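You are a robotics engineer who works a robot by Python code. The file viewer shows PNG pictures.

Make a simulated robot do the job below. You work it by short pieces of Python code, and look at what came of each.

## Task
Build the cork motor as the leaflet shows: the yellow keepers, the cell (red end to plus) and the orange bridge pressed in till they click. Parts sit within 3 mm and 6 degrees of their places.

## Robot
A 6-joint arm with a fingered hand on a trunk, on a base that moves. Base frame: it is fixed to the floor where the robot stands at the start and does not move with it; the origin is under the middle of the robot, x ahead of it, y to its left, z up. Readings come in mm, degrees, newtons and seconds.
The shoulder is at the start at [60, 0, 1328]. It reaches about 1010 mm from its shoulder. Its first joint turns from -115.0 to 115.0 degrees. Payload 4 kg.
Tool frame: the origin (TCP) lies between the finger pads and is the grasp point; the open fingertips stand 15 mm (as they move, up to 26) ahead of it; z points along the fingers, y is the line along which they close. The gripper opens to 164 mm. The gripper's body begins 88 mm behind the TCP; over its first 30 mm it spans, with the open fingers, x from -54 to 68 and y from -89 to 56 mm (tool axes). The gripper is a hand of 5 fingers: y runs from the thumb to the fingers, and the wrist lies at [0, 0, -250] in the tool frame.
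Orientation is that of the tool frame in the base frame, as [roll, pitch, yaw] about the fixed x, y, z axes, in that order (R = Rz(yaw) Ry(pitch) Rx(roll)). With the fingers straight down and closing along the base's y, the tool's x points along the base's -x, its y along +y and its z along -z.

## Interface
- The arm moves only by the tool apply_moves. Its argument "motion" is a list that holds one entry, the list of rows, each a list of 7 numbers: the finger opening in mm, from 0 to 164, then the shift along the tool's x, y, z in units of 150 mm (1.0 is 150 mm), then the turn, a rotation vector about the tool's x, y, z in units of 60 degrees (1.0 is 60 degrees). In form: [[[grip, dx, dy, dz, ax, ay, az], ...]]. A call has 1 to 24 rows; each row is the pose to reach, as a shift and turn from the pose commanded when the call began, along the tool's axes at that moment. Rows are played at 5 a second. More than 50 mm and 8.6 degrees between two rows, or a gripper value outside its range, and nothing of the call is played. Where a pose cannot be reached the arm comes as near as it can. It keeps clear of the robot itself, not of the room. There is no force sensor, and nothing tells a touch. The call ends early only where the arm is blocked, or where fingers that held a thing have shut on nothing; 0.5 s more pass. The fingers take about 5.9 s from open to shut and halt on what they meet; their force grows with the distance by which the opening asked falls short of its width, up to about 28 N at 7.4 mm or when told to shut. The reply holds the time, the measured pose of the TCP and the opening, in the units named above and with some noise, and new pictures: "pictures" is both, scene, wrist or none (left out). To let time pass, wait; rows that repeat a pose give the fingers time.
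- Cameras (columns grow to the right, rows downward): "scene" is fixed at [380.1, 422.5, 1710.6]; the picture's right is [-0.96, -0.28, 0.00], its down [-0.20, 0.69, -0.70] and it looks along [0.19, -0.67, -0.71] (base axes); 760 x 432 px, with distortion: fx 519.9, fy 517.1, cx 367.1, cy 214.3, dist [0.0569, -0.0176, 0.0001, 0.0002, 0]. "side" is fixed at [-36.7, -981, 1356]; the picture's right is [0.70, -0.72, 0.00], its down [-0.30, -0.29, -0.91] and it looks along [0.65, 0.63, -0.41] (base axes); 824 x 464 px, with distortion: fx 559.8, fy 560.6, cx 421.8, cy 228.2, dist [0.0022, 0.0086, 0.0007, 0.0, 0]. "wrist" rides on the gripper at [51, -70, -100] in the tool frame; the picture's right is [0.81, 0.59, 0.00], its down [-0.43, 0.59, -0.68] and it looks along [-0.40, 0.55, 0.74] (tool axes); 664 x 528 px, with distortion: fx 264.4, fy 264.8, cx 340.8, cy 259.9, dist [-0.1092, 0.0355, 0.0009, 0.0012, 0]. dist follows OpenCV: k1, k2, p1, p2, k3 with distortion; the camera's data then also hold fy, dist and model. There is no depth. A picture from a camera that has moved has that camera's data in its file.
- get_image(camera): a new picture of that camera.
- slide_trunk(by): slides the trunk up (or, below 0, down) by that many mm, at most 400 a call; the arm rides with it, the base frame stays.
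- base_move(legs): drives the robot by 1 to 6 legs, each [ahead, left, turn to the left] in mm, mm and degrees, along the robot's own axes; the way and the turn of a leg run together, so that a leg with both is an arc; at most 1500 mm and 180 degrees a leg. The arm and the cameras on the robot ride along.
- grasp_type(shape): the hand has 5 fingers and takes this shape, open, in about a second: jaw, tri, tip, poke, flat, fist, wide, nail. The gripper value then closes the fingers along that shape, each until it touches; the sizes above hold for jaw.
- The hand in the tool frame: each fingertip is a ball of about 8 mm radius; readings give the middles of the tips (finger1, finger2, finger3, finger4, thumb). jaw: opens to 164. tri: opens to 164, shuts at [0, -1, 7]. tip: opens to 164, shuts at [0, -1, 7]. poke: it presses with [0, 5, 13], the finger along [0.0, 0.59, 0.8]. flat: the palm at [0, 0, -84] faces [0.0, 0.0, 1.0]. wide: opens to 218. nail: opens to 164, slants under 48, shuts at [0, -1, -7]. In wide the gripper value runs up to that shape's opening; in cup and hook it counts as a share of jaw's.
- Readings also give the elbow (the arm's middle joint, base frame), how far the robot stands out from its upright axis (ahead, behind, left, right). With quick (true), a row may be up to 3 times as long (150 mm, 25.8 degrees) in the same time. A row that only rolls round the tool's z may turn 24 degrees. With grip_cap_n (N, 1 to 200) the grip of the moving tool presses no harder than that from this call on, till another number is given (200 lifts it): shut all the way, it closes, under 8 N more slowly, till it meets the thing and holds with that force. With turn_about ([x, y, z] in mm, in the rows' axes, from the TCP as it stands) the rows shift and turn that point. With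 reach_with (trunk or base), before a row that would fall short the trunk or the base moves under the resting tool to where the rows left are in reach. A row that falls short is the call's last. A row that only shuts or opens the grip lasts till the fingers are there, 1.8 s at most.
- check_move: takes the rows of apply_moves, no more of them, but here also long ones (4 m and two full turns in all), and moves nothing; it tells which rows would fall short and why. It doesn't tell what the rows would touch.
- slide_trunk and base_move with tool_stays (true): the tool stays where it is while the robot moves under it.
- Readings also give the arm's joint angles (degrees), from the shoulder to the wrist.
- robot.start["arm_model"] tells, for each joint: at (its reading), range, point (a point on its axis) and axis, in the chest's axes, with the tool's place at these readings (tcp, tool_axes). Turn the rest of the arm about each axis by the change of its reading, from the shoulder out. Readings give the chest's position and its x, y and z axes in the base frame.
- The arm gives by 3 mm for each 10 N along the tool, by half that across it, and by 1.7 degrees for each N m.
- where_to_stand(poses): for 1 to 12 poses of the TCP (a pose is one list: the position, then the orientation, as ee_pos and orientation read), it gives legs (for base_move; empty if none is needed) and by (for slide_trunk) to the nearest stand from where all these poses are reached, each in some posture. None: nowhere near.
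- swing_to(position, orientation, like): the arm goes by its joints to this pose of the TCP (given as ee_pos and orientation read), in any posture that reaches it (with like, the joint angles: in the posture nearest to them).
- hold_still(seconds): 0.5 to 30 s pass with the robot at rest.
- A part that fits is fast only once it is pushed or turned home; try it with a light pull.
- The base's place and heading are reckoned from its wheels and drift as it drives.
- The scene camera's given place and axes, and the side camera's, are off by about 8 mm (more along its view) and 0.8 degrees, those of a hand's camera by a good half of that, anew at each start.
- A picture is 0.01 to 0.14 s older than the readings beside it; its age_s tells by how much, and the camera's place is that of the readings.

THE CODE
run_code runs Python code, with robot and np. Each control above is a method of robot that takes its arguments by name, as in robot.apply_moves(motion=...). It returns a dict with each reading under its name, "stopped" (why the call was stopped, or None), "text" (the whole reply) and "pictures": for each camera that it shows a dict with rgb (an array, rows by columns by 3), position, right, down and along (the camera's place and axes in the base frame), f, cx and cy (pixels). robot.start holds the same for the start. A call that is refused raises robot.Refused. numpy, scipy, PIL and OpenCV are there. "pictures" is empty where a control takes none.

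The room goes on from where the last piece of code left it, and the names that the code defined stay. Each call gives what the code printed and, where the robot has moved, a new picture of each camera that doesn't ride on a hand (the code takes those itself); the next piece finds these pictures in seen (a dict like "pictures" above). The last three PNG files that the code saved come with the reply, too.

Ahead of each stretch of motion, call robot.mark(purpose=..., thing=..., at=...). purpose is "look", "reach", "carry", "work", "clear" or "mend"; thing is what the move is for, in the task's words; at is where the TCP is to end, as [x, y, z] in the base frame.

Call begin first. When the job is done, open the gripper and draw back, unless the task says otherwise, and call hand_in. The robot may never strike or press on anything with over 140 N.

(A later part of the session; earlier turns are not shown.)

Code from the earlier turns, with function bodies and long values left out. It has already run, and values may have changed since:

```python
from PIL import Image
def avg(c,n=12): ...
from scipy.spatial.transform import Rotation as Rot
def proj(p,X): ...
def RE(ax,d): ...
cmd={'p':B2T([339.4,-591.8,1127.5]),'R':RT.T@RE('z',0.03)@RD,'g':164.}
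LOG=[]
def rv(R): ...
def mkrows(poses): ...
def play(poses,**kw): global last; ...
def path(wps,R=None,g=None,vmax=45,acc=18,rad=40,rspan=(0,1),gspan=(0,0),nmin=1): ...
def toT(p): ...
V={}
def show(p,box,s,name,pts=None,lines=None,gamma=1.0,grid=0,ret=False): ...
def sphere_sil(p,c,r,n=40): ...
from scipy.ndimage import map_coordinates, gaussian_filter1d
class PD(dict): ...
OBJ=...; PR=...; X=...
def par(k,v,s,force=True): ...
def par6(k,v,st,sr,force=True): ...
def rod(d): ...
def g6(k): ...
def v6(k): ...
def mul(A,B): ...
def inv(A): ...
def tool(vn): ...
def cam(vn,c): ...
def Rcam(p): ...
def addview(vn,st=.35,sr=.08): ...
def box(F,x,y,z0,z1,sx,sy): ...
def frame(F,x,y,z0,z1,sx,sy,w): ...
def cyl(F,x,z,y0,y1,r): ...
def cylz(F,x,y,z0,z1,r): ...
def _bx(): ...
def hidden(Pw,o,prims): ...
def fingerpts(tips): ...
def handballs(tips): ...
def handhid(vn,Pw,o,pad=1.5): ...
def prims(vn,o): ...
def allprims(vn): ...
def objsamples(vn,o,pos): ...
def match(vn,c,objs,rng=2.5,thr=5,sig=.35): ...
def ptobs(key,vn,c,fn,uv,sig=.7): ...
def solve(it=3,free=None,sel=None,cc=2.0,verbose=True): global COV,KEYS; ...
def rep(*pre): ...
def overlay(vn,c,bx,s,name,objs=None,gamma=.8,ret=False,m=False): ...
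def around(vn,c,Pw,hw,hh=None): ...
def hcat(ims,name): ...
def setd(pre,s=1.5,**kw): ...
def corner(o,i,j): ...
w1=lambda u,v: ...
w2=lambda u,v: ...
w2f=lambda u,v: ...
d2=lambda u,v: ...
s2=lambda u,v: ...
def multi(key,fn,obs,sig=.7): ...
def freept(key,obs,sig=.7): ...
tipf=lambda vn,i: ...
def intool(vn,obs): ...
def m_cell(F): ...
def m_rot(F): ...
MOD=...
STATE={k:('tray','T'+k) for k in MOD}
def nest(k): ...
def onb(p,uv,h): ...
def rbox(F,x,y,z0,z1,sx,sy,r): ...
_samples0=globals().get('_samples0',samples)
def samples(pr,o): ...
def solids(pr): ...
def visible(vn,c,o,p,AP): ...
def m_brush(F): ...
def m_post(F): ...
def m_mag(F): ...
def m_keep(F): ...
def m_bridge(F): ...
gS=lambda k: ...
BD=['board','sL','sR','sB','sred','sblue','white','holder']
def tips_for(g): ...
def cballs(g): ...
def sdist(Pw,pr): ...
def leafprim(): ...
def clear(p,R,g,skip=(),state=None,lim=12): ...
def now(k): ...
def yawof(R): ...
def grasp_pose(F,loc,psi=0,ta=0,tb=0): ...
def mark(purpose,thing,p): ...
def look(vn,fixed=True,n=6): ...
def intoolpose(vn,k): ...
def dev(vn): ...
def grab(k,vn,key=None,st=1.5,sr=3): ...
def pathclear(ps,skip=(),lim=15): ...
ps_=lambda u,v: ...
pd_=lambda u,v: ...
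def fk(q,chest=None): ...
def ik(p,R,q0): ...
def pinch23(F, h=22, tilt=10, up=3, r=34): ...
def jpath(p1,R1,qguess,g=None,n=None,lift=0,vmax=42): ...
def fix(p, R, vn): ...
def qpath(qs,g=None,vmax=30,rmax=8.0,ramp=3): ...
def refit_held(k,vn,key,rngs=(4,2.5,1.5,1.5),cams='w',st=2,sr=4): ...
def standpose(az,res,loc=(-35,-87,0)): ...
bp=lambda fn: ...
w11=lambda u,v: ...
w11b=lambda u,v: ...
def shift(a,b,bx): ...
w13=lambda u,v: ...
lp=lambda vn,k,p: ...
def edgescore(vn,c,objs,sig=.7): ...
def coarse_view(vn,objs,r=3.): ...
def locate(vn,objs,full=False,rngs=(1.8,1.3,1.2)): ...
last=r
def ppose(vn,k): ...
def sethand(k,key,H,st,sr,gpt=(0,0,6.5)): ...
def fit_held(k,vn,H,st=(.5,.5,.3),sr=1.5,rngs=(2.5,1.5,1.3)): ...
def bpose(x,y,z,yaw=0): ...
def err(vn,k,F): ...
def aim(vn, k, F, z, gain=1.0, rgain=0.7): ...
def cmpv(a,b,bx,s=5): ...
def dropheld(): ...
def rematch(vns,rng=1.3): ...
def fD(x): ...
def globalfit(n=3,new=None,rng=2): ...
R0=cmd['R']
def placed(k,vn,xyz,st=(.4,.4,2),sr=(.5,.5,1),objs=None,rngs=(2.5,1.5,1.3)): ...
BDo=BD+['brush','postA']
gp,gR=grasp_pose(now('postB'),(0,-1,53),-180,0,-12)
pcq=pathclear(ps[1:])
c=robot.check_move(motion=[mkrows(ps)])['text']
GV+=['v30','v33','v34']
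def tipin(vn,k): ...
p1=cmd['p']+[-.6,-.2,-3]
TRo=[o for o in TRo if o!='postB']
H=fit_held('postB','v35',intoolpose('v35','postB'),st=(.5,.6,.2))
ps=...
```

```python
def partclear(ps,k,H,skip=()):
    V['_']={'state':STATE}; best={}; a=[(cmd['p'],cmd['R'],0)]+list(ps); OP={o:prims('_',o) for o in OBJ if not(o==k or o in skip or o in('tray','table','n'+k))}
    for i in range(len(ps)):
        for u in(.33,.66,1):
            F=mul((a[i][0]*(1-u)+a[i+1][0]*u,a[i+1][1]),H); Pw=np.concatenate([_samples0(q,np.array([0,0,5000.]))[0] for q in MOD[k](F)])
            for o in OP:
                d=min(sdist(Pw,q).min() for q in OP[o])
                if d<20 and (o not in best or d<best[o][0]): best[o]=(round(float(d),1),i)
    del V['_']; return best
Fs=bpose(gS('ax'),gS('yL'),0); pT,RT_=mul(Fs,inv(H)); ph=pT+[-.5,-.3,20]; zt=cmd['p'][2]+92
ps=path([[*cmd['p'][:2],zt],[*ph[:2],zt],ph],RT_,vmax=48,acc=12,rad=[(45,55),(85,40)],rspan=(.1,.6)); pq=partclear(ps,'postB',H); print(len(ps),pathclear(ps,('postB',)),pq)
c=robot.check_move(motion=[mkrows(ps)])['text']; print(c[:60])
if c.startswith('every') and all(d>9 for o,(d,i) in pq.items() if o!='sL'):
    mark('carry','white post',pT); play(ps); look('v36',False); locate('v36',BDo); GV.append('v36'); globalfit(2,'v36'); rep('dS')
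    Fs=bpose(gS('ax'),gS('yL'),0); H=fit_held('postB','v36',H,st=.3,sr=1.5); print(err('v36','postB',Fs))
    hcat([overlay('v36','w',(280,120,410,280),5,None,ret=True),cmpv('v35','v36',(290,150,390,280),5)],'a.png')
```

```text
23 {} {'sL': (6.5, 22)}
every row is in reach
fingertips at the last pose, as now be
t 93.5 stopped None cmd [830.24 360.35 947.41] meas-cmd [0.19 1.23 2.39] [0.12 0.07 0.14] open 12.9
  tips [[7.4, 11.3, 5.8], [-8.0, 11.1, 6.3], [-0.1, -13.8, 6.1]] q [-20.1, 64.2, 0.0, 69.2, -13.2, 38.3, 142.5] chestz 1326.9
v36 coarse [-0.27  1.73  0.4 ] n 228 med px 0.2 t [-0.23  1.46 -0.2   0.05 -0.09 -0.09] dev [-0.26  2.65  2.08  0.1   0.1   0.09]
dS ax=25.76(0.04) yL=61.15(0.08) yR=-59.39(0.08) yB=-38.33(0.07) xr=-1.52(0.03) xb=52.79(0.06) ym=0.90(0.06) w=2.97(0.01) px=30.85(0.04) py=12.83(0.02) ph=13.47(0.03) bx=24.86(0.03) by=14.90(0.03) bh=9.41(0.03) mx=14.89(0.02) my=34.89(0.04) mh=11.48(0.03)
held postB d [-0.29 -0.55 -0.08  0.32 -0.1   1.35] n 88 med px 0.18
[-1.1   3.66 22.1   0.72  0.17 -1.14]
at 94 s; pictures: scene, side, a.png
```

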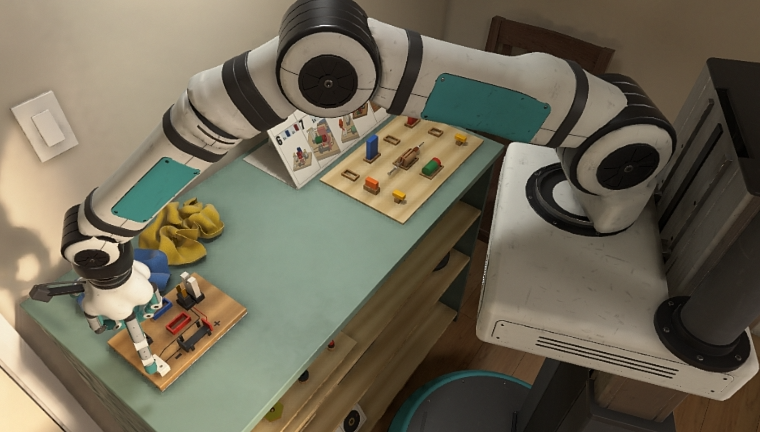

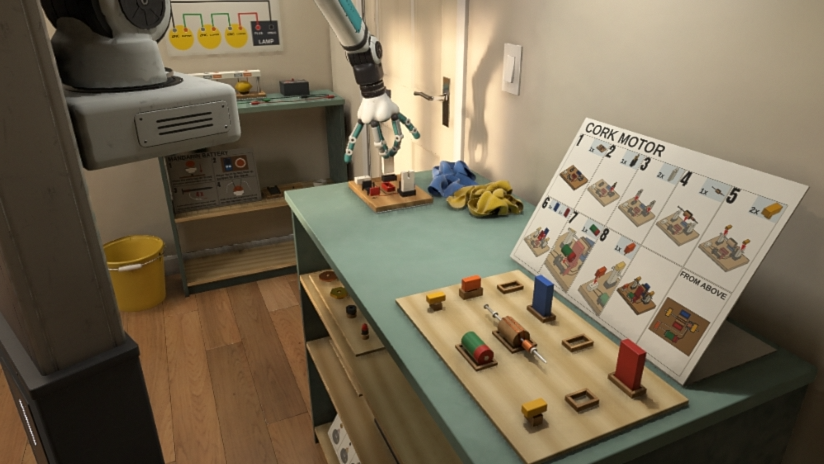

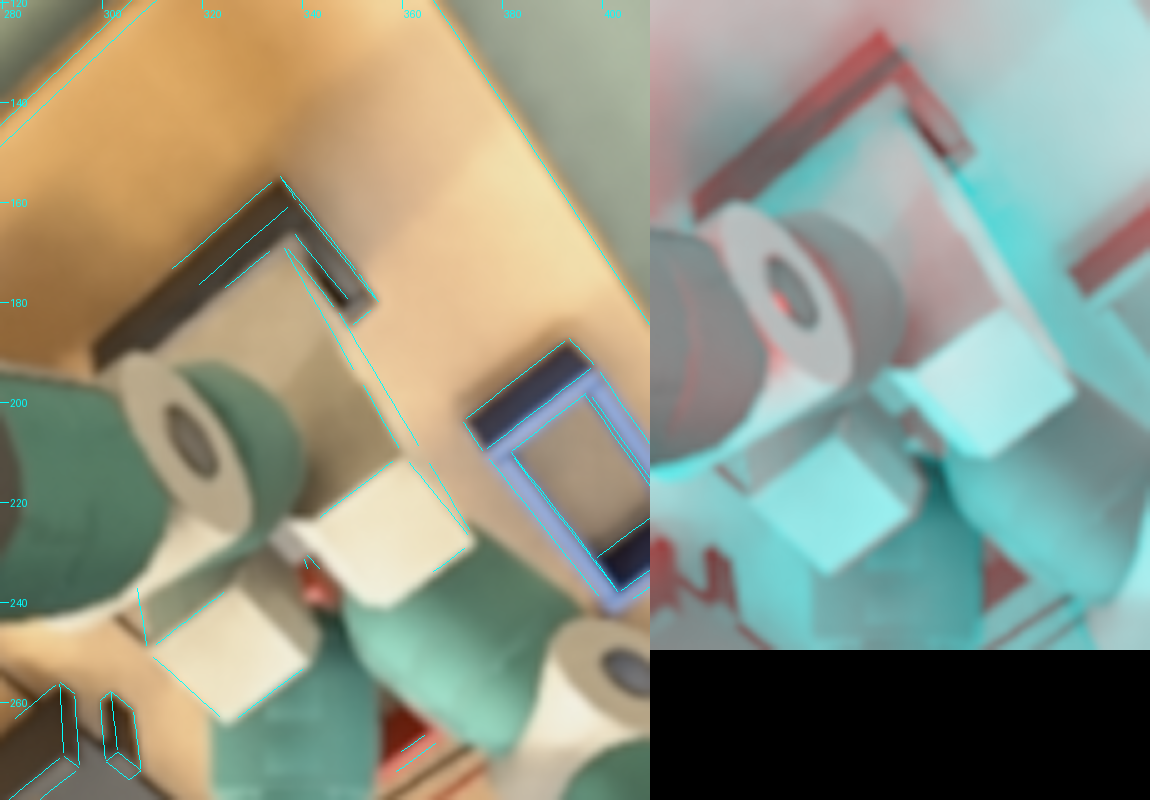

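```python
pc,Rc=aim('v36','postB',Fs,16,rgain=.5); pc+=[0,.3,0]
play(path([pc],Rc,vmax=3,acc=3)); look('v37',False); locate('v37',BDo); H=fit_held('postB','v37',H,st=.15,sr=.5); e=err('v37','postB',Fs); print(e)
hcat([overlay('v37','w',(295,145,380,235),6,None,ret=True,gamma=.6),overlay('v31','w',(295,145,380,235),6,None,ret=True,gamma=.6)],'a.png')
```

```text
t 94.8 stopped None cmd [831.29 357.36 941.32] meas-cmd [ 1.15 -0.69  0.78] [-0.11 -0.02 -0.36] open 12.9
  tips [[8.2, 11.1, 5.8], [-8.0, 11.1, 6.3], [-0.1, -13.8, 6.1]] q [-20.0, 64.9, 0.0, 69.2, -14.2, 37.8, 143.1] chestz 1326.9
v37 coarse [-0.51  0.72 -0.34] n 238 med px 0.22 t [-0.47  0.91 -0.4   0.   -0.08 -0.03] dev [-0.11  1.18  0.15 -0.11 -0.05 -0.41]
held postB d [-0.03  0.19 -0.12 -1.35 -0.1   0.  ] n 90 med px 0.18
[ 0.16 -2.68 14.07 -1.17  0.05 -1.37]
at 95 s; pictures: scene, side, a.png
```

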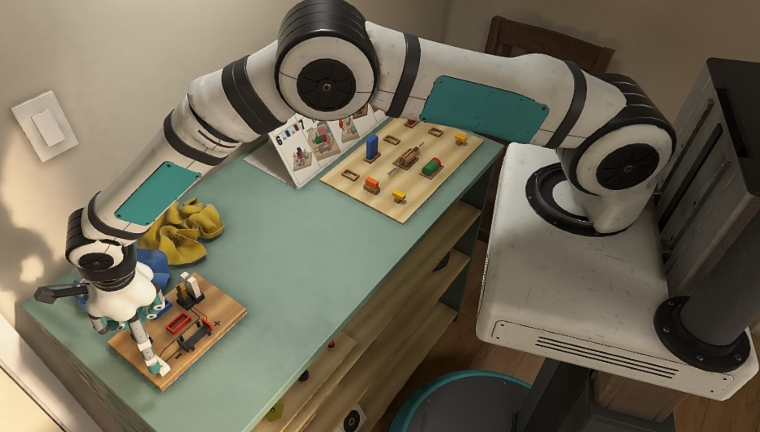

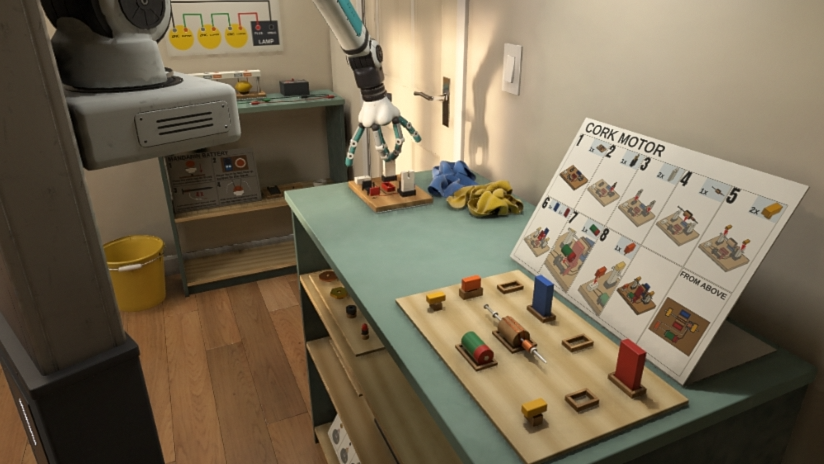

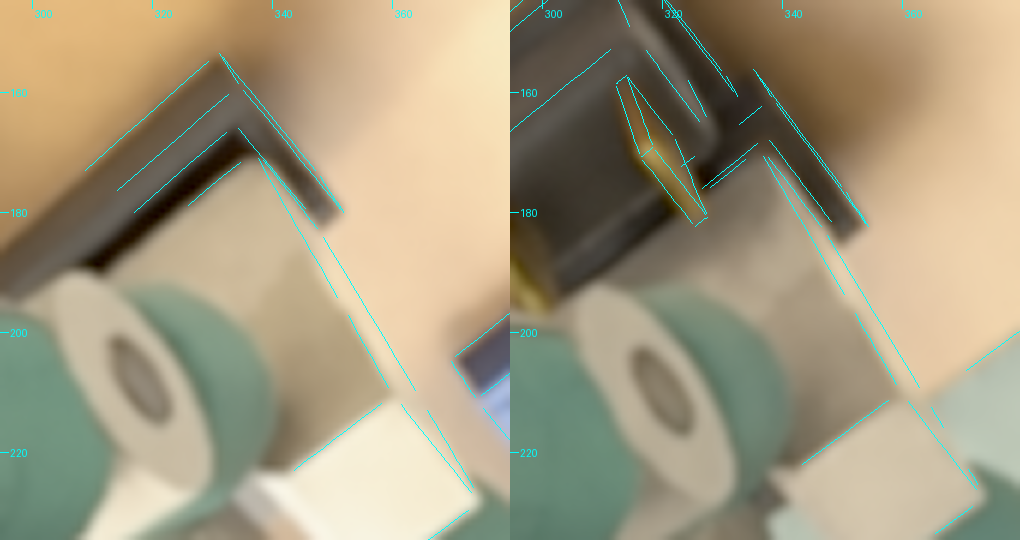

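```python
pc,Rc=aim('v37','postB',Fs,15.3,rgain=.8); pc+=[0,-.2,0]; p0=cmd['p'].copy(); R0=cmd['R']
play([(p0+[0,0,1.3],R0,8),((p0+pc)/2+[0,0,.7],Rot.from_matrix([R0,Rc]).mean().as_matrix(),8),(pc,Rc,8)]); look('v38',False); locate('v38',BDo); H=fit_held('postB','v38',H,st=.15,sr=1); e=err('v38','postB',Fs); print(e)
overlay('v38','w',(295,145,380,235),5,'a.png',gamma=.6)
```

```text
t 95.7 stopped None cmd [831.12 358.84 942.53] meas-cmd [ 1.65  0.42 -0.13] [ 0.03  0.   -0.23] open 11.3
  tips [[7.6, 10.7, 7.4], [-9.4, 11.4, 7.0], [-0.7, -13.1, 6.6]] q [-19.7, 64.4, 0.0, 70.2, -13.1, 36.4, 141.0] chestz 1326.9
v38 coarse [-0.3   0.48  1.25] n 206 med px 0.22 t [-0.39  0.11  0.69 -0.02 -0.03 -0.05] dev [ 0.84  0.59  0.51 -0.01 -0.05 -0.33]
held postB d [ 0.3   0.09  0.12  2.11 -1.34 -0.05] n 84 med px 0.13
[ 0.05  1.13 15.71  1.93  1.31  0.3 ]
at 96 s; pictures: scene, side, a.png
```

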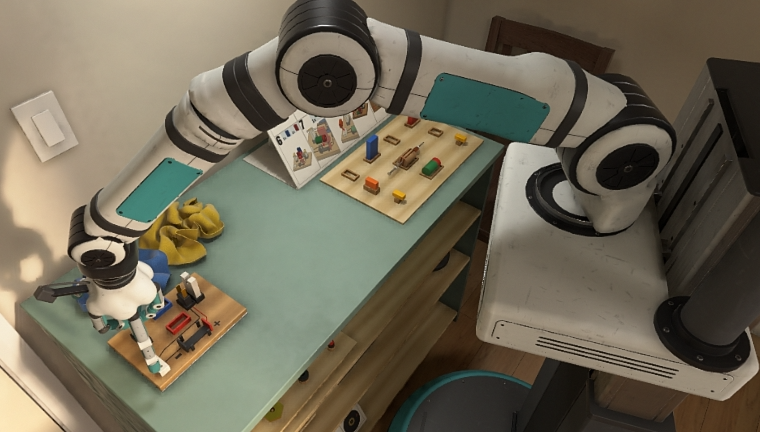

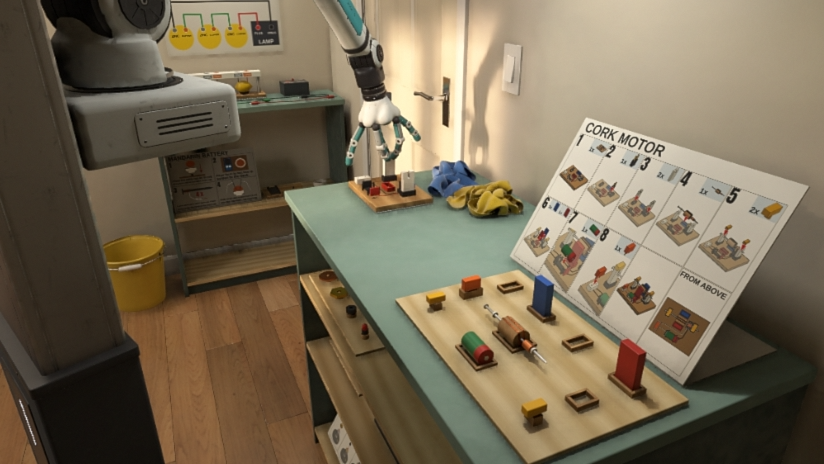

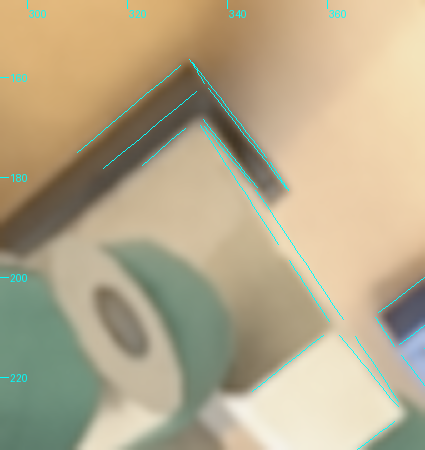

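```python
pc,Rc=aim('v38','postB',Fs,15.3,rgain=.7); p0=cmd['p'].copy(); R0=cmd['R']
play([((p0+pc)/2,Rot.from_matrix([R0,Rc]).mean().as_matrix(),8)]+[(pc-[0,0,z],Rc,8) for z in(0,.6,1.5,2.6,3.8)]); look('v39',False); locate('v39',BDo); H2=fit_held('postB','v39',H,st=(.3,.3,.7),sr=1.5); e=err('v39','postB',Fs); print(e)
hcat([overlay('v39','w',(295,145,385,270),5,None,ret=True,gamma=.6),cmpv('v38','v39',(295,145,385,270),5)],'a.png')
```

```text
t 97.1 stopped None cmd [830.11 359.12 938.36] meas-cmd [ 0.85 -0.74  0.84] [ 0.   -0.06 -0.12] open 12.1
  tips [[8.3, 11.2, 5.8], [-8.5, 11.0, 6.5], [-0.7, -13.1, 6.6]] q [-20.3, 64.8, 0.0, 69.9, -15.9, 36.8, 143.6] chestz 1327.0
v39 coarse [-0.2   1.03  0.83] n 308 med px 0.23 t [-0.18  1.02  0.72 -0.04 -0.13 -0.03] dev [ 0.32  0.52  2.21 -0.08 -0.18 -0.12]
held postB d [ 0.19 -0.16 -0.55  0.23 -0.46 -0.21] n 55 med px 0.19
[-0.78  0.19 13.79  0.69  0.73  0.55]
at 97 s; pictures: scene, side, a.png
```

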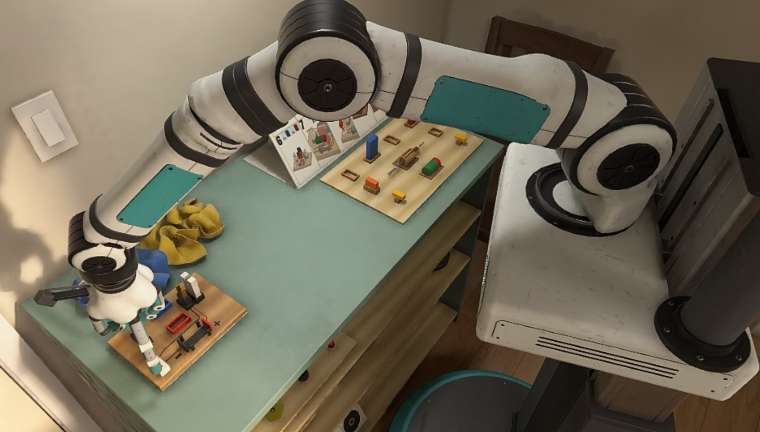

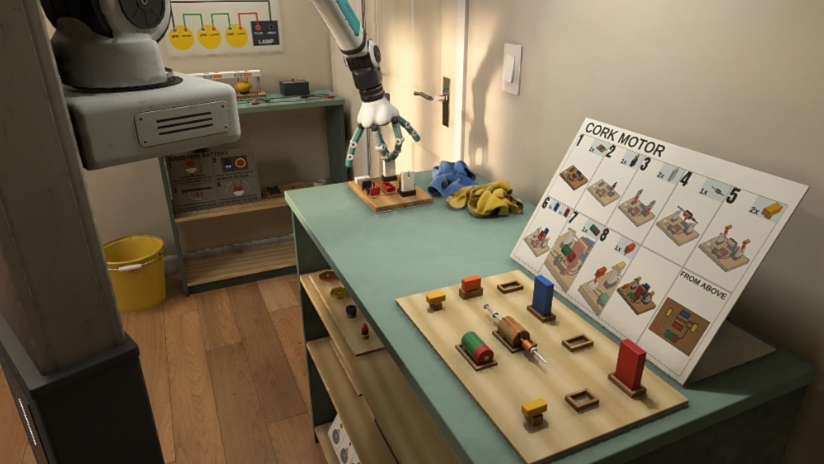

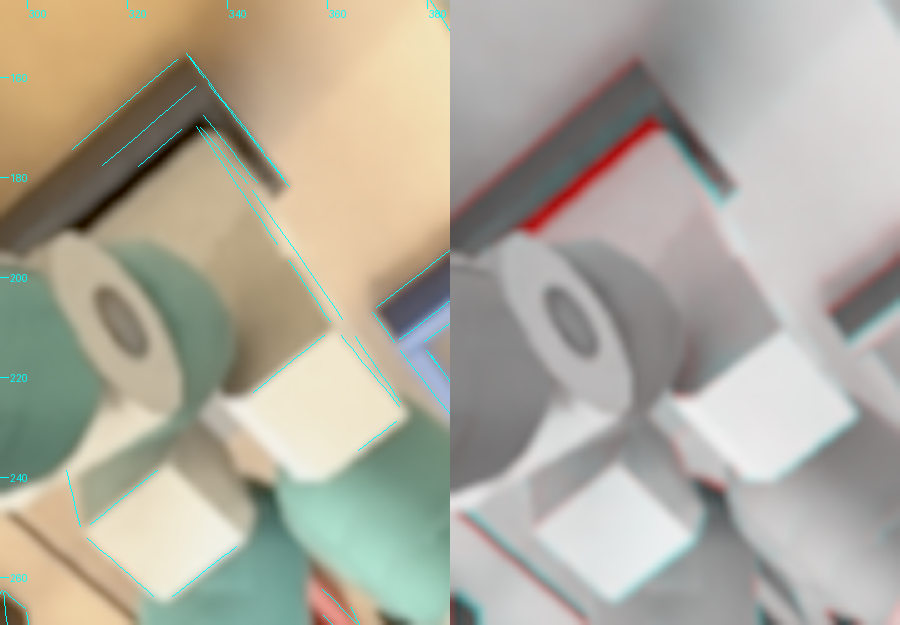

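```python
def profile(vn,P0,dirv,along,rng=(-6,6),span=(-4,4)):
    p=cam(vn,'w'); s=np.arange(rng[0],rng[1]+.01,.1); G=p['f32'].mean(2); o=[]
    for a in np.linspace(*span,9):
        U=proj(p,np.array(P0)+s[:,None]*np.array(dirv)+a*np.array(along)); o.append(map_coordinates(G,[U[:,1],U[:,0]],order=3))
    o=np.mean(o,0); g=np.gradient(o,s); pk=[i for i in range(1,len(s)-1) if abs(g[i])>abs(g[i-1]) and abs(g[i])>=abs(g[i+1]) and abs(g[i])>2.5]
    return [(round(float(s[i]),1),round(float(g[i]))) for i in pk]
for vn in('v36','v37','v38','v39'):
    print(vn,'y',profile(vn,bpose(gS('ax')+3,gS('yL')+gS('py')/2,gS('ph'))[0],[0,1,0],[1,0,0],(-6,12),(-7,7)),'x',profile(vn,bpose(gS('ax')+gS('px')/2,gS('yL'),gS('ph'))[0],[1,0,0],[0,1,0],span=(-3,2)))
```

```text
v36 y [(0.3, -62), (5.1, -4), (6.8, 38), (9.7, 8)] x [(-3.6, 3), (-1.7, -76), (-0.1, 28), (2.0, -7), (3.3, 50), (5.8, 5)]
v37 y [(-3.3, -70), (-0.2, 32), (2.4, -5), (5.2, -3), (6.8, 40), (9.5, 10)] x [(0.1, -64), (3.0, 65)]
v38 y [(-3.3, -4), (0.1, -59), (2.9, 5), (5.0, -4), (6.6, 39), (9.5, 9)] x [(-2.7, -4), (-1.7, 4), (-0.1, -84), (1.5, 4), (3.1, 62)]
v39 y [(-5.3, -5), (-2.4, -65), (-0.2, 30), (2.5, -5), (5.5, -4), (7.0, 41), (9.6, 9)] x [(0.3, -66), (2.8, 70), (5.2, 3)]
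at 97 s; pictures: none, as the robot has not moved
```

```python
EXC=set()
def allprims(vn): return [p for o in OBJ if o not in EXC for p in prims(vn,o)]
for k,v_ in {'sx':30,'sy':12}.items(): X['dpost.'+k]=v_+.15; PR['dpost.'+k]=(v_+.15,.03)
EXC={'sL'}; Hk=(np.array([0,0,6.5])+RE('x',-2.2)@(H[0]-[0,0,6.5]),RE('x',-2.2)@H[1]); H2=fit_held('postB','v39',Hk,st=(.3,.3,.7),sr=1.5); EXC=set(); e=err('v39','postB',Fs); print(e)
p0=cmd['p'].copy(); R0=cmd['R']; dx=float(np.clip(-e[0],-.8,.8))
play([(p0+d,R0,8) for d in np.array([[0,.2,1.0],[dx/2,.8,1.6],[dx,1.5,1.6],[dx,1.6,.8],[dx,1.6,-.4],[dx,1.6,-1.6]])]); look('v40',False); locate('v40',BDo); H2=fit_held('postB','v40',H,st=(.3,.3,.7),sr=1.5); e=err('v40','postB',Fs); print(e)
print(profile('v40',bpose(gS('ax')+3,gS('yL')+gS('py')/2,gS('ph'))[0],[0,1,0],[1,0,0],(-6,12),(-7,7)))
hcat([overlay('v40','w',(295,145,385,270),5,None,ret=True,gamma=.6),cmpv('v39','v40',(295,145,385,270),5)],'a.png')
```

```text
held postB d [ 0.53 -0.07 -0.98  0.6   0.71 -1.46] n 97 med px 0.24
[ 0.49 -1.8  14.24 -1.4  -0.4   1.36]
t 98.5 stopped None cmd [829.62 360.72 936.76] meas-cmd [ 1.17 -0.7   2.24] [ 0.   -0.06 -0.12] open 13.1
  tips [[8.3, 11.2, 5.8], [-8.5, 11.0, 6.5], [-0.7, -13.1, 6.6]] q [-20.5, 65.1, 0.0, 69.6, -15.9, 36.9, 143.8] chestz 1327.0
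v40 coarse [-0.2   1.03  0.83] n 297 med px 0.2 t [-0.27  0.88  0.76 -0.02 -0.1  -0.03] dev [ 0.22  0.83  3.1  -0.05 -0.19 -0.12]
held postB d [ 0.7   0.42 -1.52 -4.65  1.09 -2.05] n 93 med px 0.24
[ 0.24 -3.21 14.15 -4.48 -0.7   1.25]
[(-5.3, -3), (-2.3, -68), (-0.2, 30), (2.5, -6), (5.6, -4), (7.1, 40), (9.9, 9)]
at 98 s; pictures: scene, side, a.png
```

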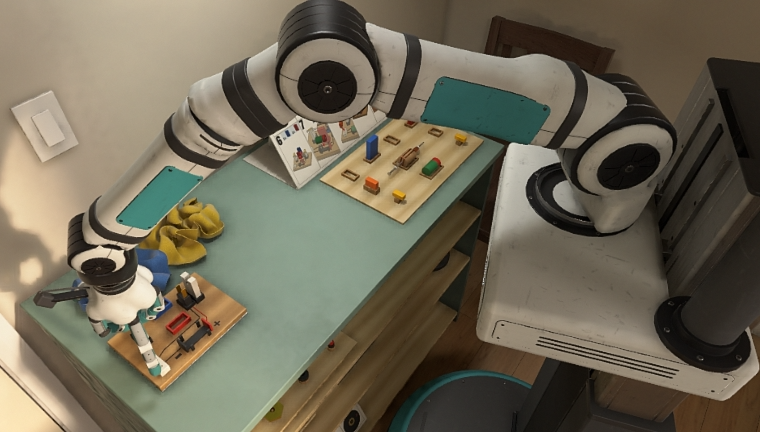

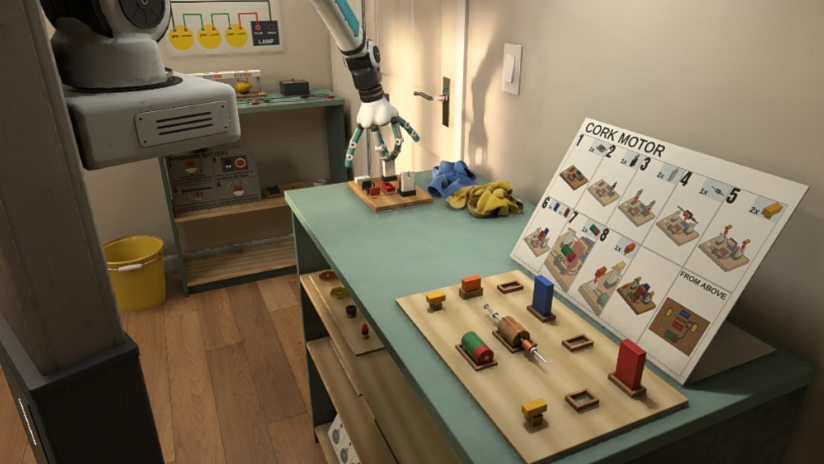

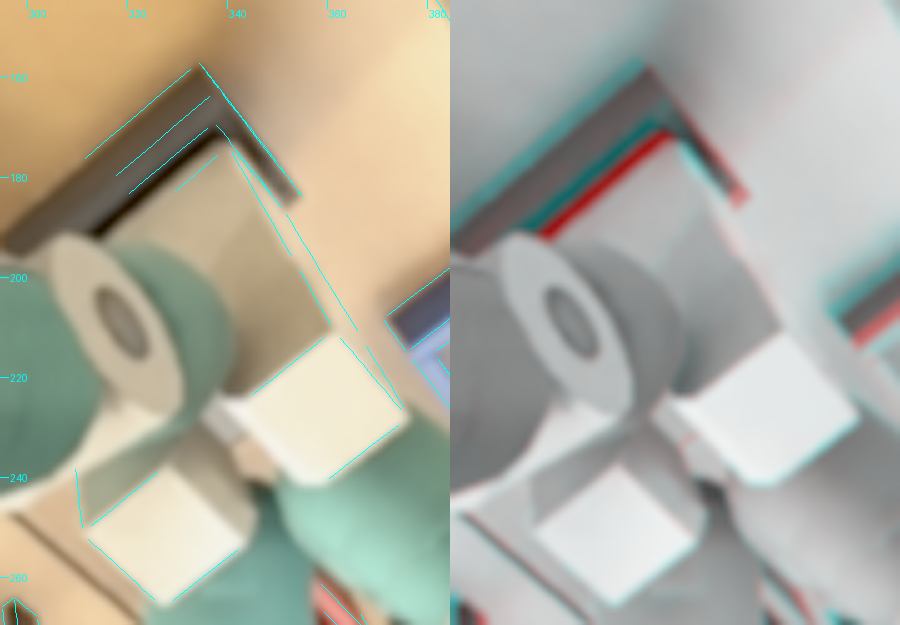

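```python
p0=cmd['p'].copy(); R0=cmd['R']; mark('mend','white post',pT)
play([(p0+[0,0,z],R0,8) for z in (2,4.5,6)]); look('v41',False); locate('v41',BDo)
EXC={'sL'}; H=fit_held('postB','v41',Hk,st=(.4,.4,.7),sr=1.5,rngs=(3.5,2.5,1.5,1.3)); e=err('v41','postB',Fs); print(e)
print(profile('v41',bpose(gS('ax')+3,gS('yL')+gS('py')/2,gS('ph'))[0],[0,1,0],[1,0,0],(-6,12),(-7,7)))
hcat([overlay('v41','w',(295,145,385,270),6,None,ret=True,gamma=.7,m=True),cmpv('v40','v41',(295,145,385,270),5)],'a.png'); EXC=set()
```

```text
t 99.2 stopped None cmd [829.62 360.72 942.76] meas-cmd [-0.82 -0.8   0.04] [ 0.   -0.06 -0.02] open 13.1
  tips [[8.3, 11.8, 6.2], [-8.1, 12.4, 6.5], [-0.7, -13.1, 6.6]] q [-20.5, 64.7, 0.0, 69.9, -15.8, 37.1, 143.7] chestz 1326.9
v41 coarse [0.85 0.84 0.67] n 300 med px 0.2 t [ 0.61  0.64  0.12 -0.04 -0.17 -0.04] dev [-0.04  0.22 -0.68 -0.08 -0.12 -0.11]
held postB d [ 0.43  0.24 -1.1  -0.71  1.95 -1.43] n 102 med px 0.19
[ 0.59 -1.99 15.88 -2.69 -1.57  1.05]
[(-3.2, -68), (-0.2, 28), (2.5, -5), (5.4, -4), (7.1, 40), (9.8, 9)]
at 99 s; pictures: scene, side, a.png
```

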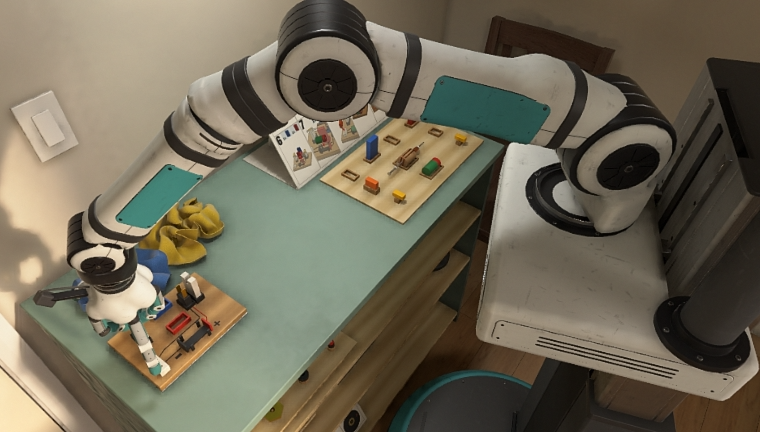

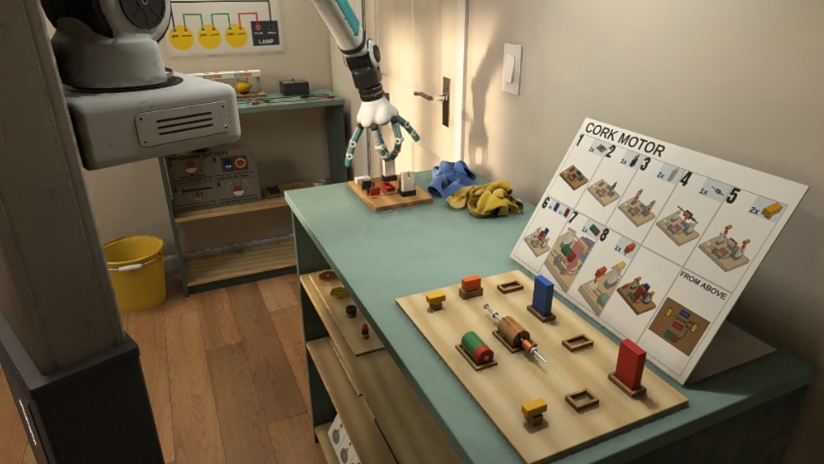

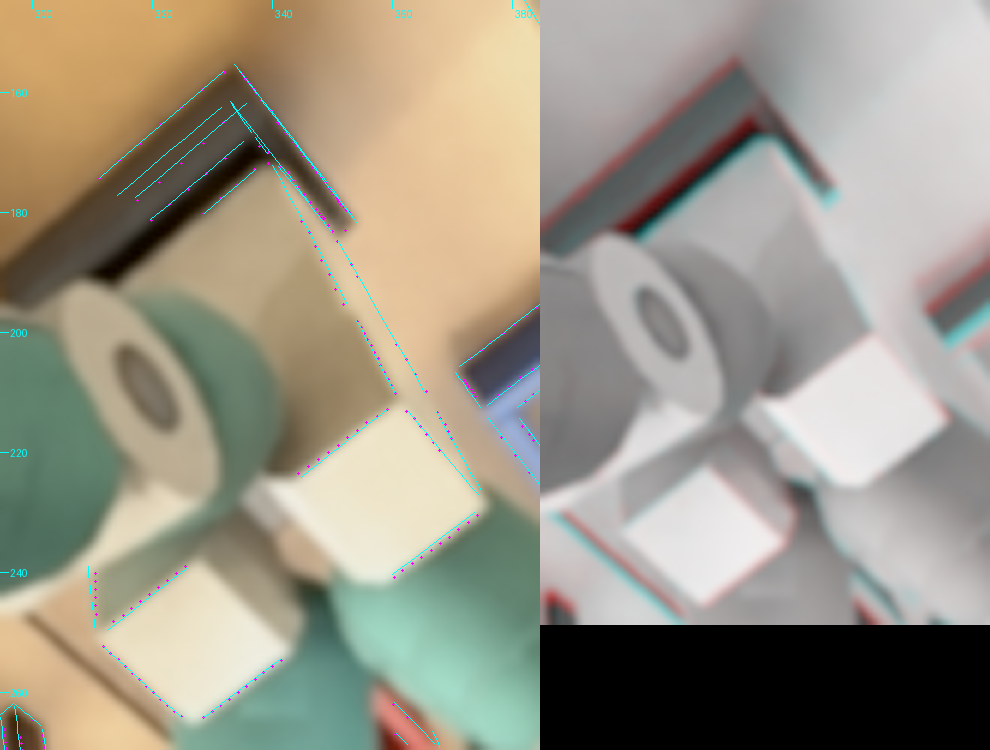

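```python
p0=cmd['p'].copy(); R0=cmd['R']; d=np.array([-.4,2.0,0])
play([(p0+d*x,R0,8) for x in (.3,.7,1)]); look('v42',False); locate('v42',BDo)
EXC={'sL'}; H=fit_held('postB','v42',H,st=.2,sr=1); e=err('v42','postB',Fs); print(e); EXC=set()
print(profile('v42',bpose(gS('ax')+3,gS('yL')+gS('py')/2,gS('ph'))[0],[0,1,0],[1,0,0],(-6,12),(-7,7)),profile('v42',bpose(gS('ax')+gS('px')/2,gS('yL'),gS('ph'))[0],[1,0,0],[0,1,0],span=(-1,3)))
overlay('v42','w',(295,145,385,270),5,'a.png',gamma=.7,m=True)
```

```text
t 100.2 stopped None cmd [829.22 362.72 942.76] meas-cmd [0.02 0.35 1.04] [ 0.   -0.06 -0.02] open 13.1
  tips [[8.3, 11.8, 6.2], [-8.1, 12.4, 6.5], [-0.7, -13.1, 6.6]] q [-20.7, 64.7, 0.0, 69.6, -15.8, 37.3, 143.8] chestz 1326.9
v42 coarse [-0.47  0.36 -0.12] n 296 med px 0.18 t [-0.33  0.27 -0.16  0.06 -0.06 -0.09] dev [-0.27  0.82  0.63 -0.01 -0.07 -0.14]
held postB d [ 0.03 -0.35 -0.26  1.15  0.12  0.21] n 102 med px 0.41
[ 0.01  2.11 17.44 -1.45 -1.67  1.06]
[(0.3, -61), (2.9, 4), (5.6, -4), (7.2, 40), (10.1, 9)] [(-2.0, 14), (-0.3, -80), (1.2, 4), (3.0, 62)]
at 100 s; pictures: scene, side, a.png
```

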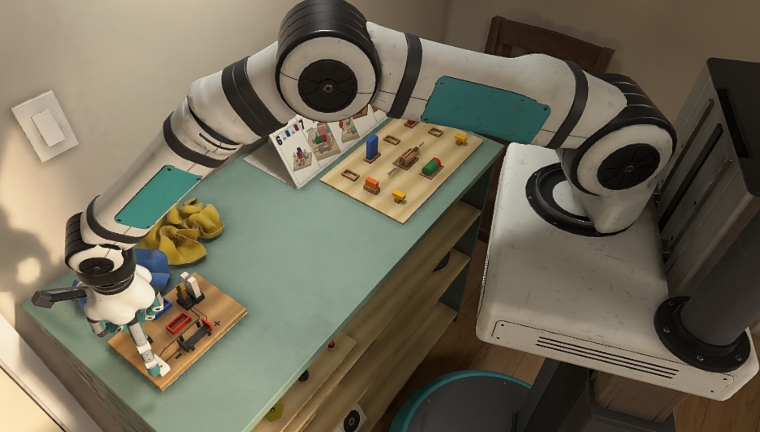

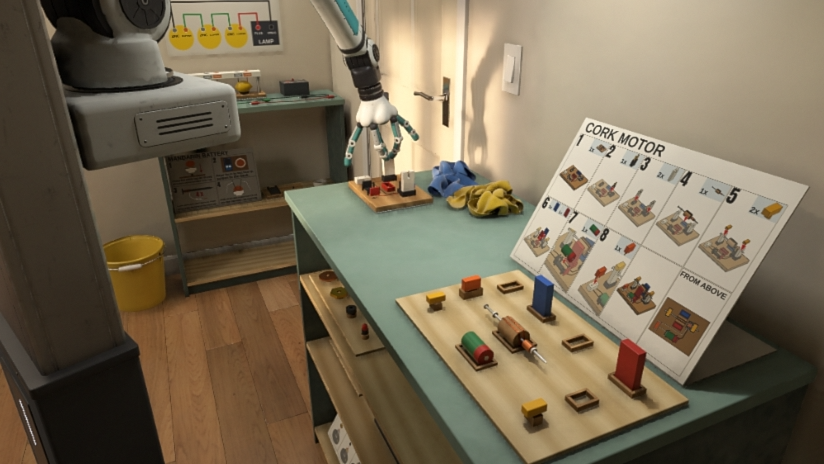

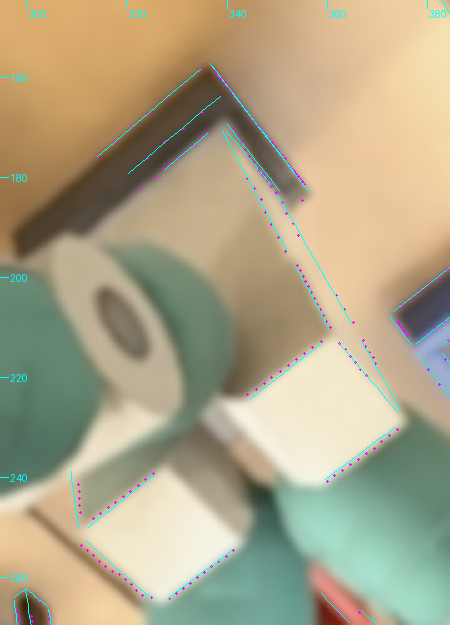

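```python
bx=(312,152,362,198)
r1=[show(V[k]['w'],bx,8,None,ret=True,gamma=.8) for k in('v36','v38','v39')]; r2=[show(V[k]['w'],bx,8,None,ret=True,gamma=.8) for k in('v41','v42')]+[cmpv('v41','v42',(298,160,398,265),3.5)]
o=Image.new('RGB',(1200,736))
for i,im in enumerate(r1): o.paste(im,(400*i,0))
for i,im in enumerate(r2): o.paste(im,(400*i,368))
o.save('a.png')
hcat([show(toT(avg('scene',6)),(115,305,170,355),10,None,ret=True),show(toT(avg('side',6)),(365,145,415,195),10,None,ret=True)],'b.png')
```

```text
at 100 s; pictures: a.png, b.png
```

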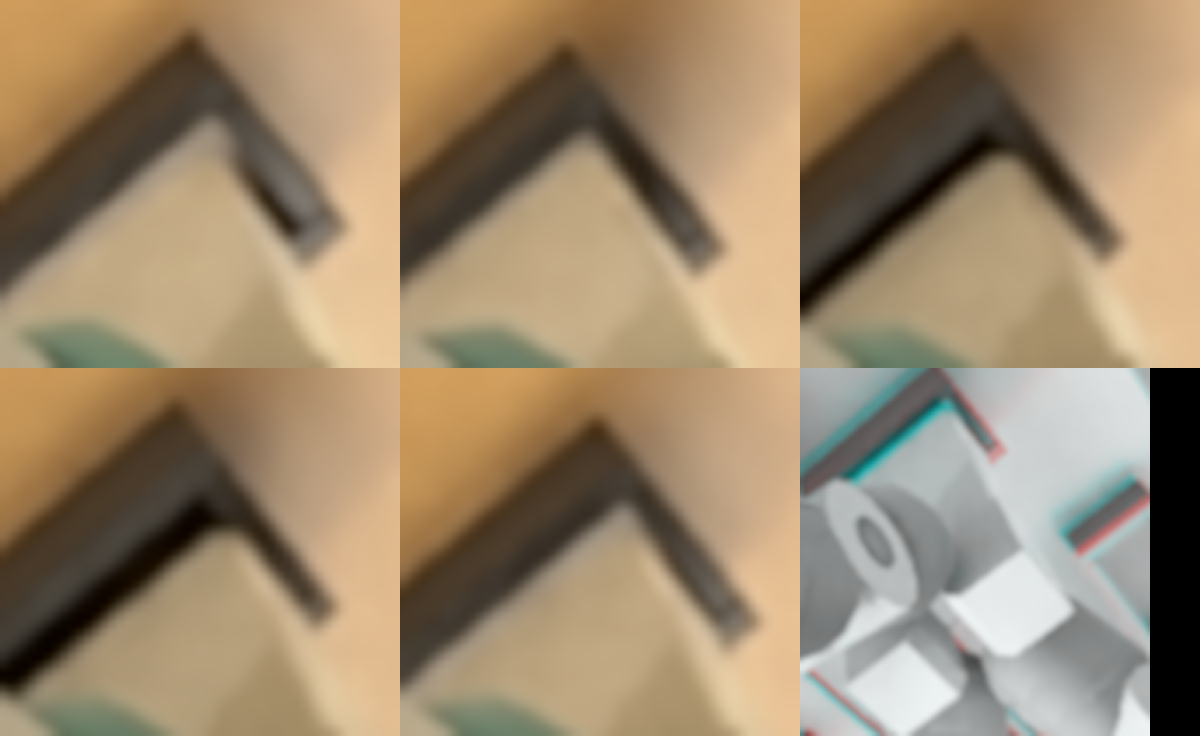

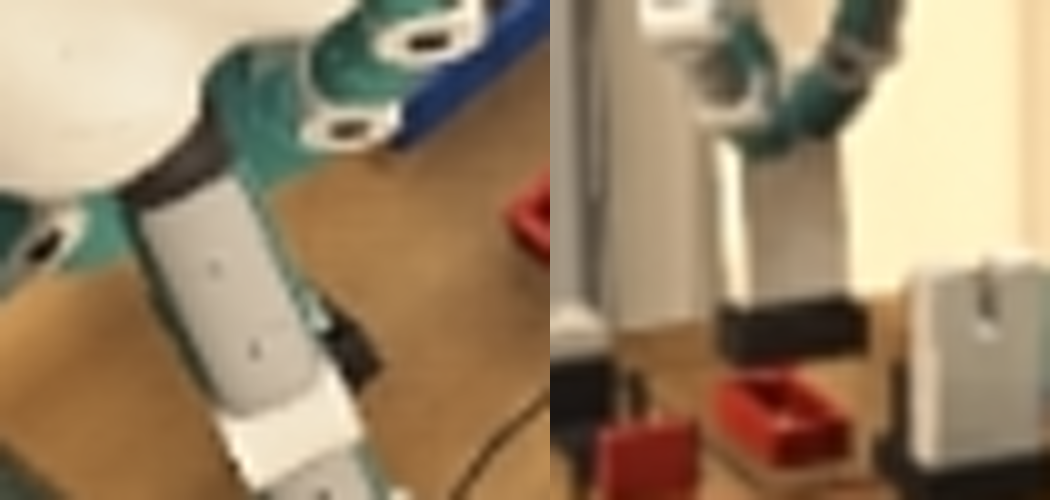

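```python
STATE['postB']=V['v41']['state']['postB']; V['v42']['state']=dict(STATE); H=intoolpose('v42','postB'); print(err('v42','postB',Fs))
p0=cmd['p']+[0,-.6,0]; R0=RE('z',-.6)@cmd['R']; mark('carry','white post',pT)
play([(p0-[0,0,z],R0,8) for z in (1.2,2.6,3.8,5,6.2)]); look('v43',False); locate('v43',BDo); print(err('v43','postB',Fs))
hcat([overlay('v43','w',(295,145,385,270),5,None,ret=True,gamma=.7),cmpv('v42','v43',(295,145,385,270),5)],'a.png')
```

```text
[-0.1   0.7  17.18 -2.61 -1.52  1.02]
t 101.5 stopped None cmd [829.22 362.12 936.56] meas-cmd [0.58 0.3  2.74] [-0.   -0.16  0.08] open 13.0
  tips [[8.2, 12.4, 6.6], [-8.1, 12.4, 6.5], [0.3, -11.9, 4.8]] q [-20.6, 65.4, 0.0, 68.9, -15.9, 37.5, 144.3] chestz 1328.0
v43 coarse [1.14 0.31 0.97] n 289 med px 0.2 t [ 0.87  0.21  0.38 -0.07 -0.14 -0.1 ] dev [ 0.83  0.94  3.24 -0.12 -0.21 -0.01]
[ 1.13  0.06 13.6  -2.73 -1.65  0.56]
at 101 s; pictures: scene, side, a.png
```

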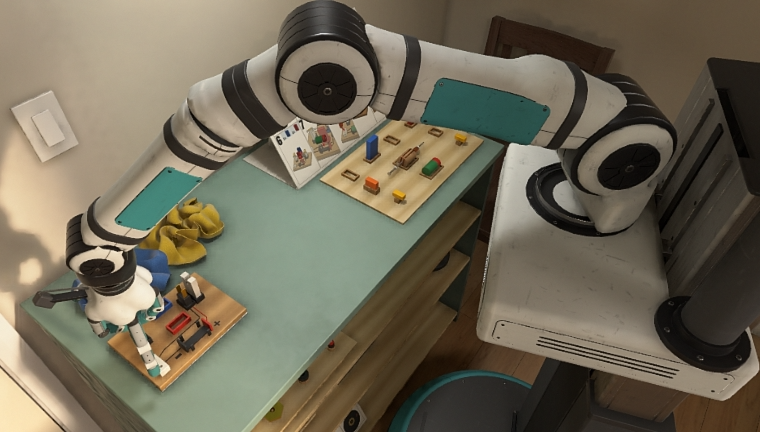

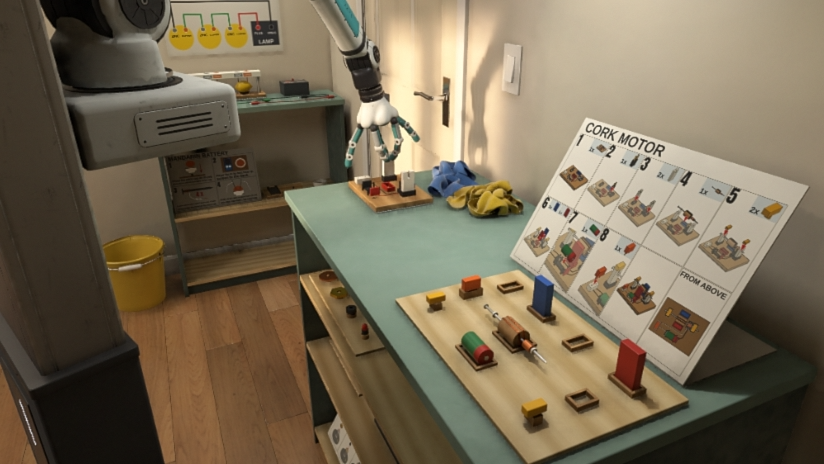

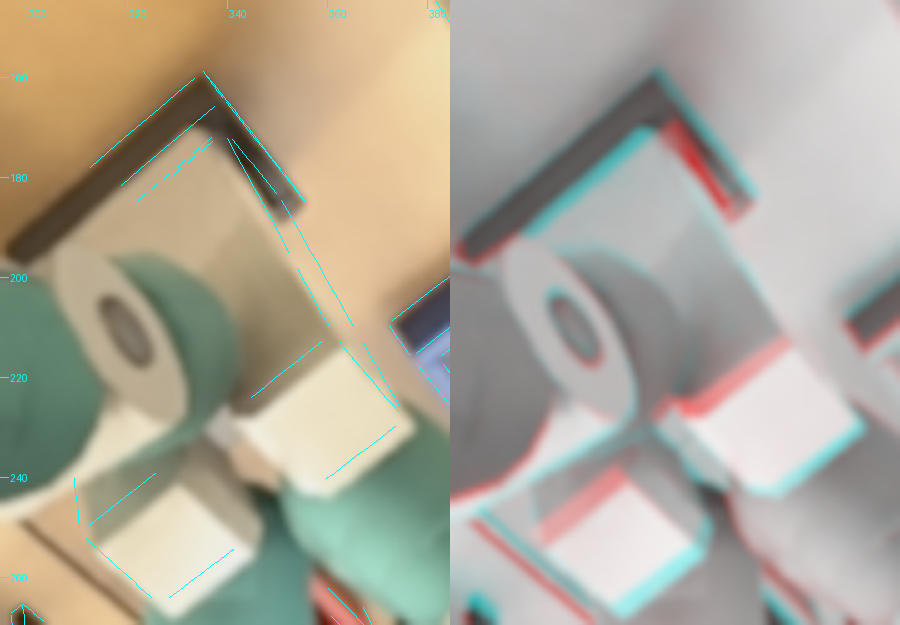

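```python
def coarse_held(k,vn,H,objs_exc=(),rr=6):
    global EXC
    sethand(k,'Htmp',H,1,1); V[vn]['state']=dict(STATE); Pw,sc,p=edgescore(vn,'w',[k]); T=tool(vn); g=np.array([0,0,6.5]); L=(Pw-T[0])@T[1]-g
    f=lambda x:-sc(T[0]+(g+x[:3]+L@rod(x[3:]).T)@T[1].T)+.01*((x/[1,.7,1.5,6,6,3])**2).sum()
    from scipy.optimize import differential_evolution
    r=differential_evolution(f,[(-2,2),(-1.5,1.5),(-3,3),(-rr,rr),(-rr,rr),(-4,4)],seed=1,tol=1e-3,maxiter=150,polish=False); x=r.x; print('coarse held',x,round(r.fun,2),round(f(np.zeros(6)),2))
    return g+x[:3]+rod(x[3:])@(H[0]-g),rod(x[3:])@H[1]
EXC={'sL'}; Hc=coarse_held('postB','v43',H,rr=8); H2=fit_held('postB','v43',Hc,st=.3,sr=1,rngs=(1.5,1.3)); print(err('v43','postB',Fs)); EXC=set()
print(profile('v43',bpose(gS('ax')+3,gS('yL')+gS('py')/2,gS('ph'))[0],[0,1,0],[1,0,0],(-6,12),(-7,7)))
sN=toT(avg('scene',6)); print(shift(V['v0']['s'],sN,(215,290,255,335)))
hcat([overlay('v43','w',(290,145,385,275),6,None,ret=True,gamma=.7),show(toT(avg('side',6)),(365,145,415,195),10,None,ret=True)],'a.png')
for c,r in LOG[-8:]: print(r['t'],r['chest position'],r['chest axes'][2],r['fingertips'][0],r['fingertips'][3])
```

```text
coarse held [ 0.09  0.45 -1.1   4.41 -1.72  0.51] -5.76 -3.36
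held postB d [ 0.   -0.02 -0.04  0.11 -0.38 -0.51] n 88 med px 0.19
[-0.89  3.69 14.78  1.74  0.34  1.51]
[(-5.0, 3), (2.8, -68), (5.7, -4), (7.3, 39), (9.9, 9)]
(array([0.04, 0.04], dtype=float32), 0.98)
93.5 [182.0, -151.1, 1326.9] [0.0022, 0.0017, 1.0] [96.6, -31.8, 0.7] [-97.9, -32.4, -0.3]
94.8 [182.1, -151.0, 1326.9] [0.0023, 0.0017, 1.0] [96.6, -31.8, 0.7] [-97.9, -32.4, -0.3]
95.7 [182.0, -151.0, 1326.9] [0.0022, 0.0017, 1.0] [96.6, -31.8, 0.7] [-97.9, -32.4, -0.3]
97.1 [181.7, -151.1, 1327.0] [0.002, 0.0017, 1.0] [96.6, -31.8, 0.7] [-97.9, -32.4, -0.3]
98.5 [181.6, -151.1, 1327.0] [0.0019, 0.0017, 1.0] [96.6, -31.8, 0.7] [-97.9, -32.4, -0.3]
99.2 [182.0, -150.9, 1326.9] [0.0022, 0.0018, 1.0] [96.6, -31.8, 0.7] [-97.9, -32.4, -0.3]
100.2 [182.0, -150.9, 1326.9] [0.0022, 0.0018, 1.0] [96.6, -31.8, 0.7] [-97.9, -32.4, -0.3]
101.5 [182.0, -152.0, 1328.0] [0.0018, 0.0016, 1.0] [96.6, -31.8, 0.7] [-97.9, -32.4, -0.3]
at 101 s; pictures: a.png
```

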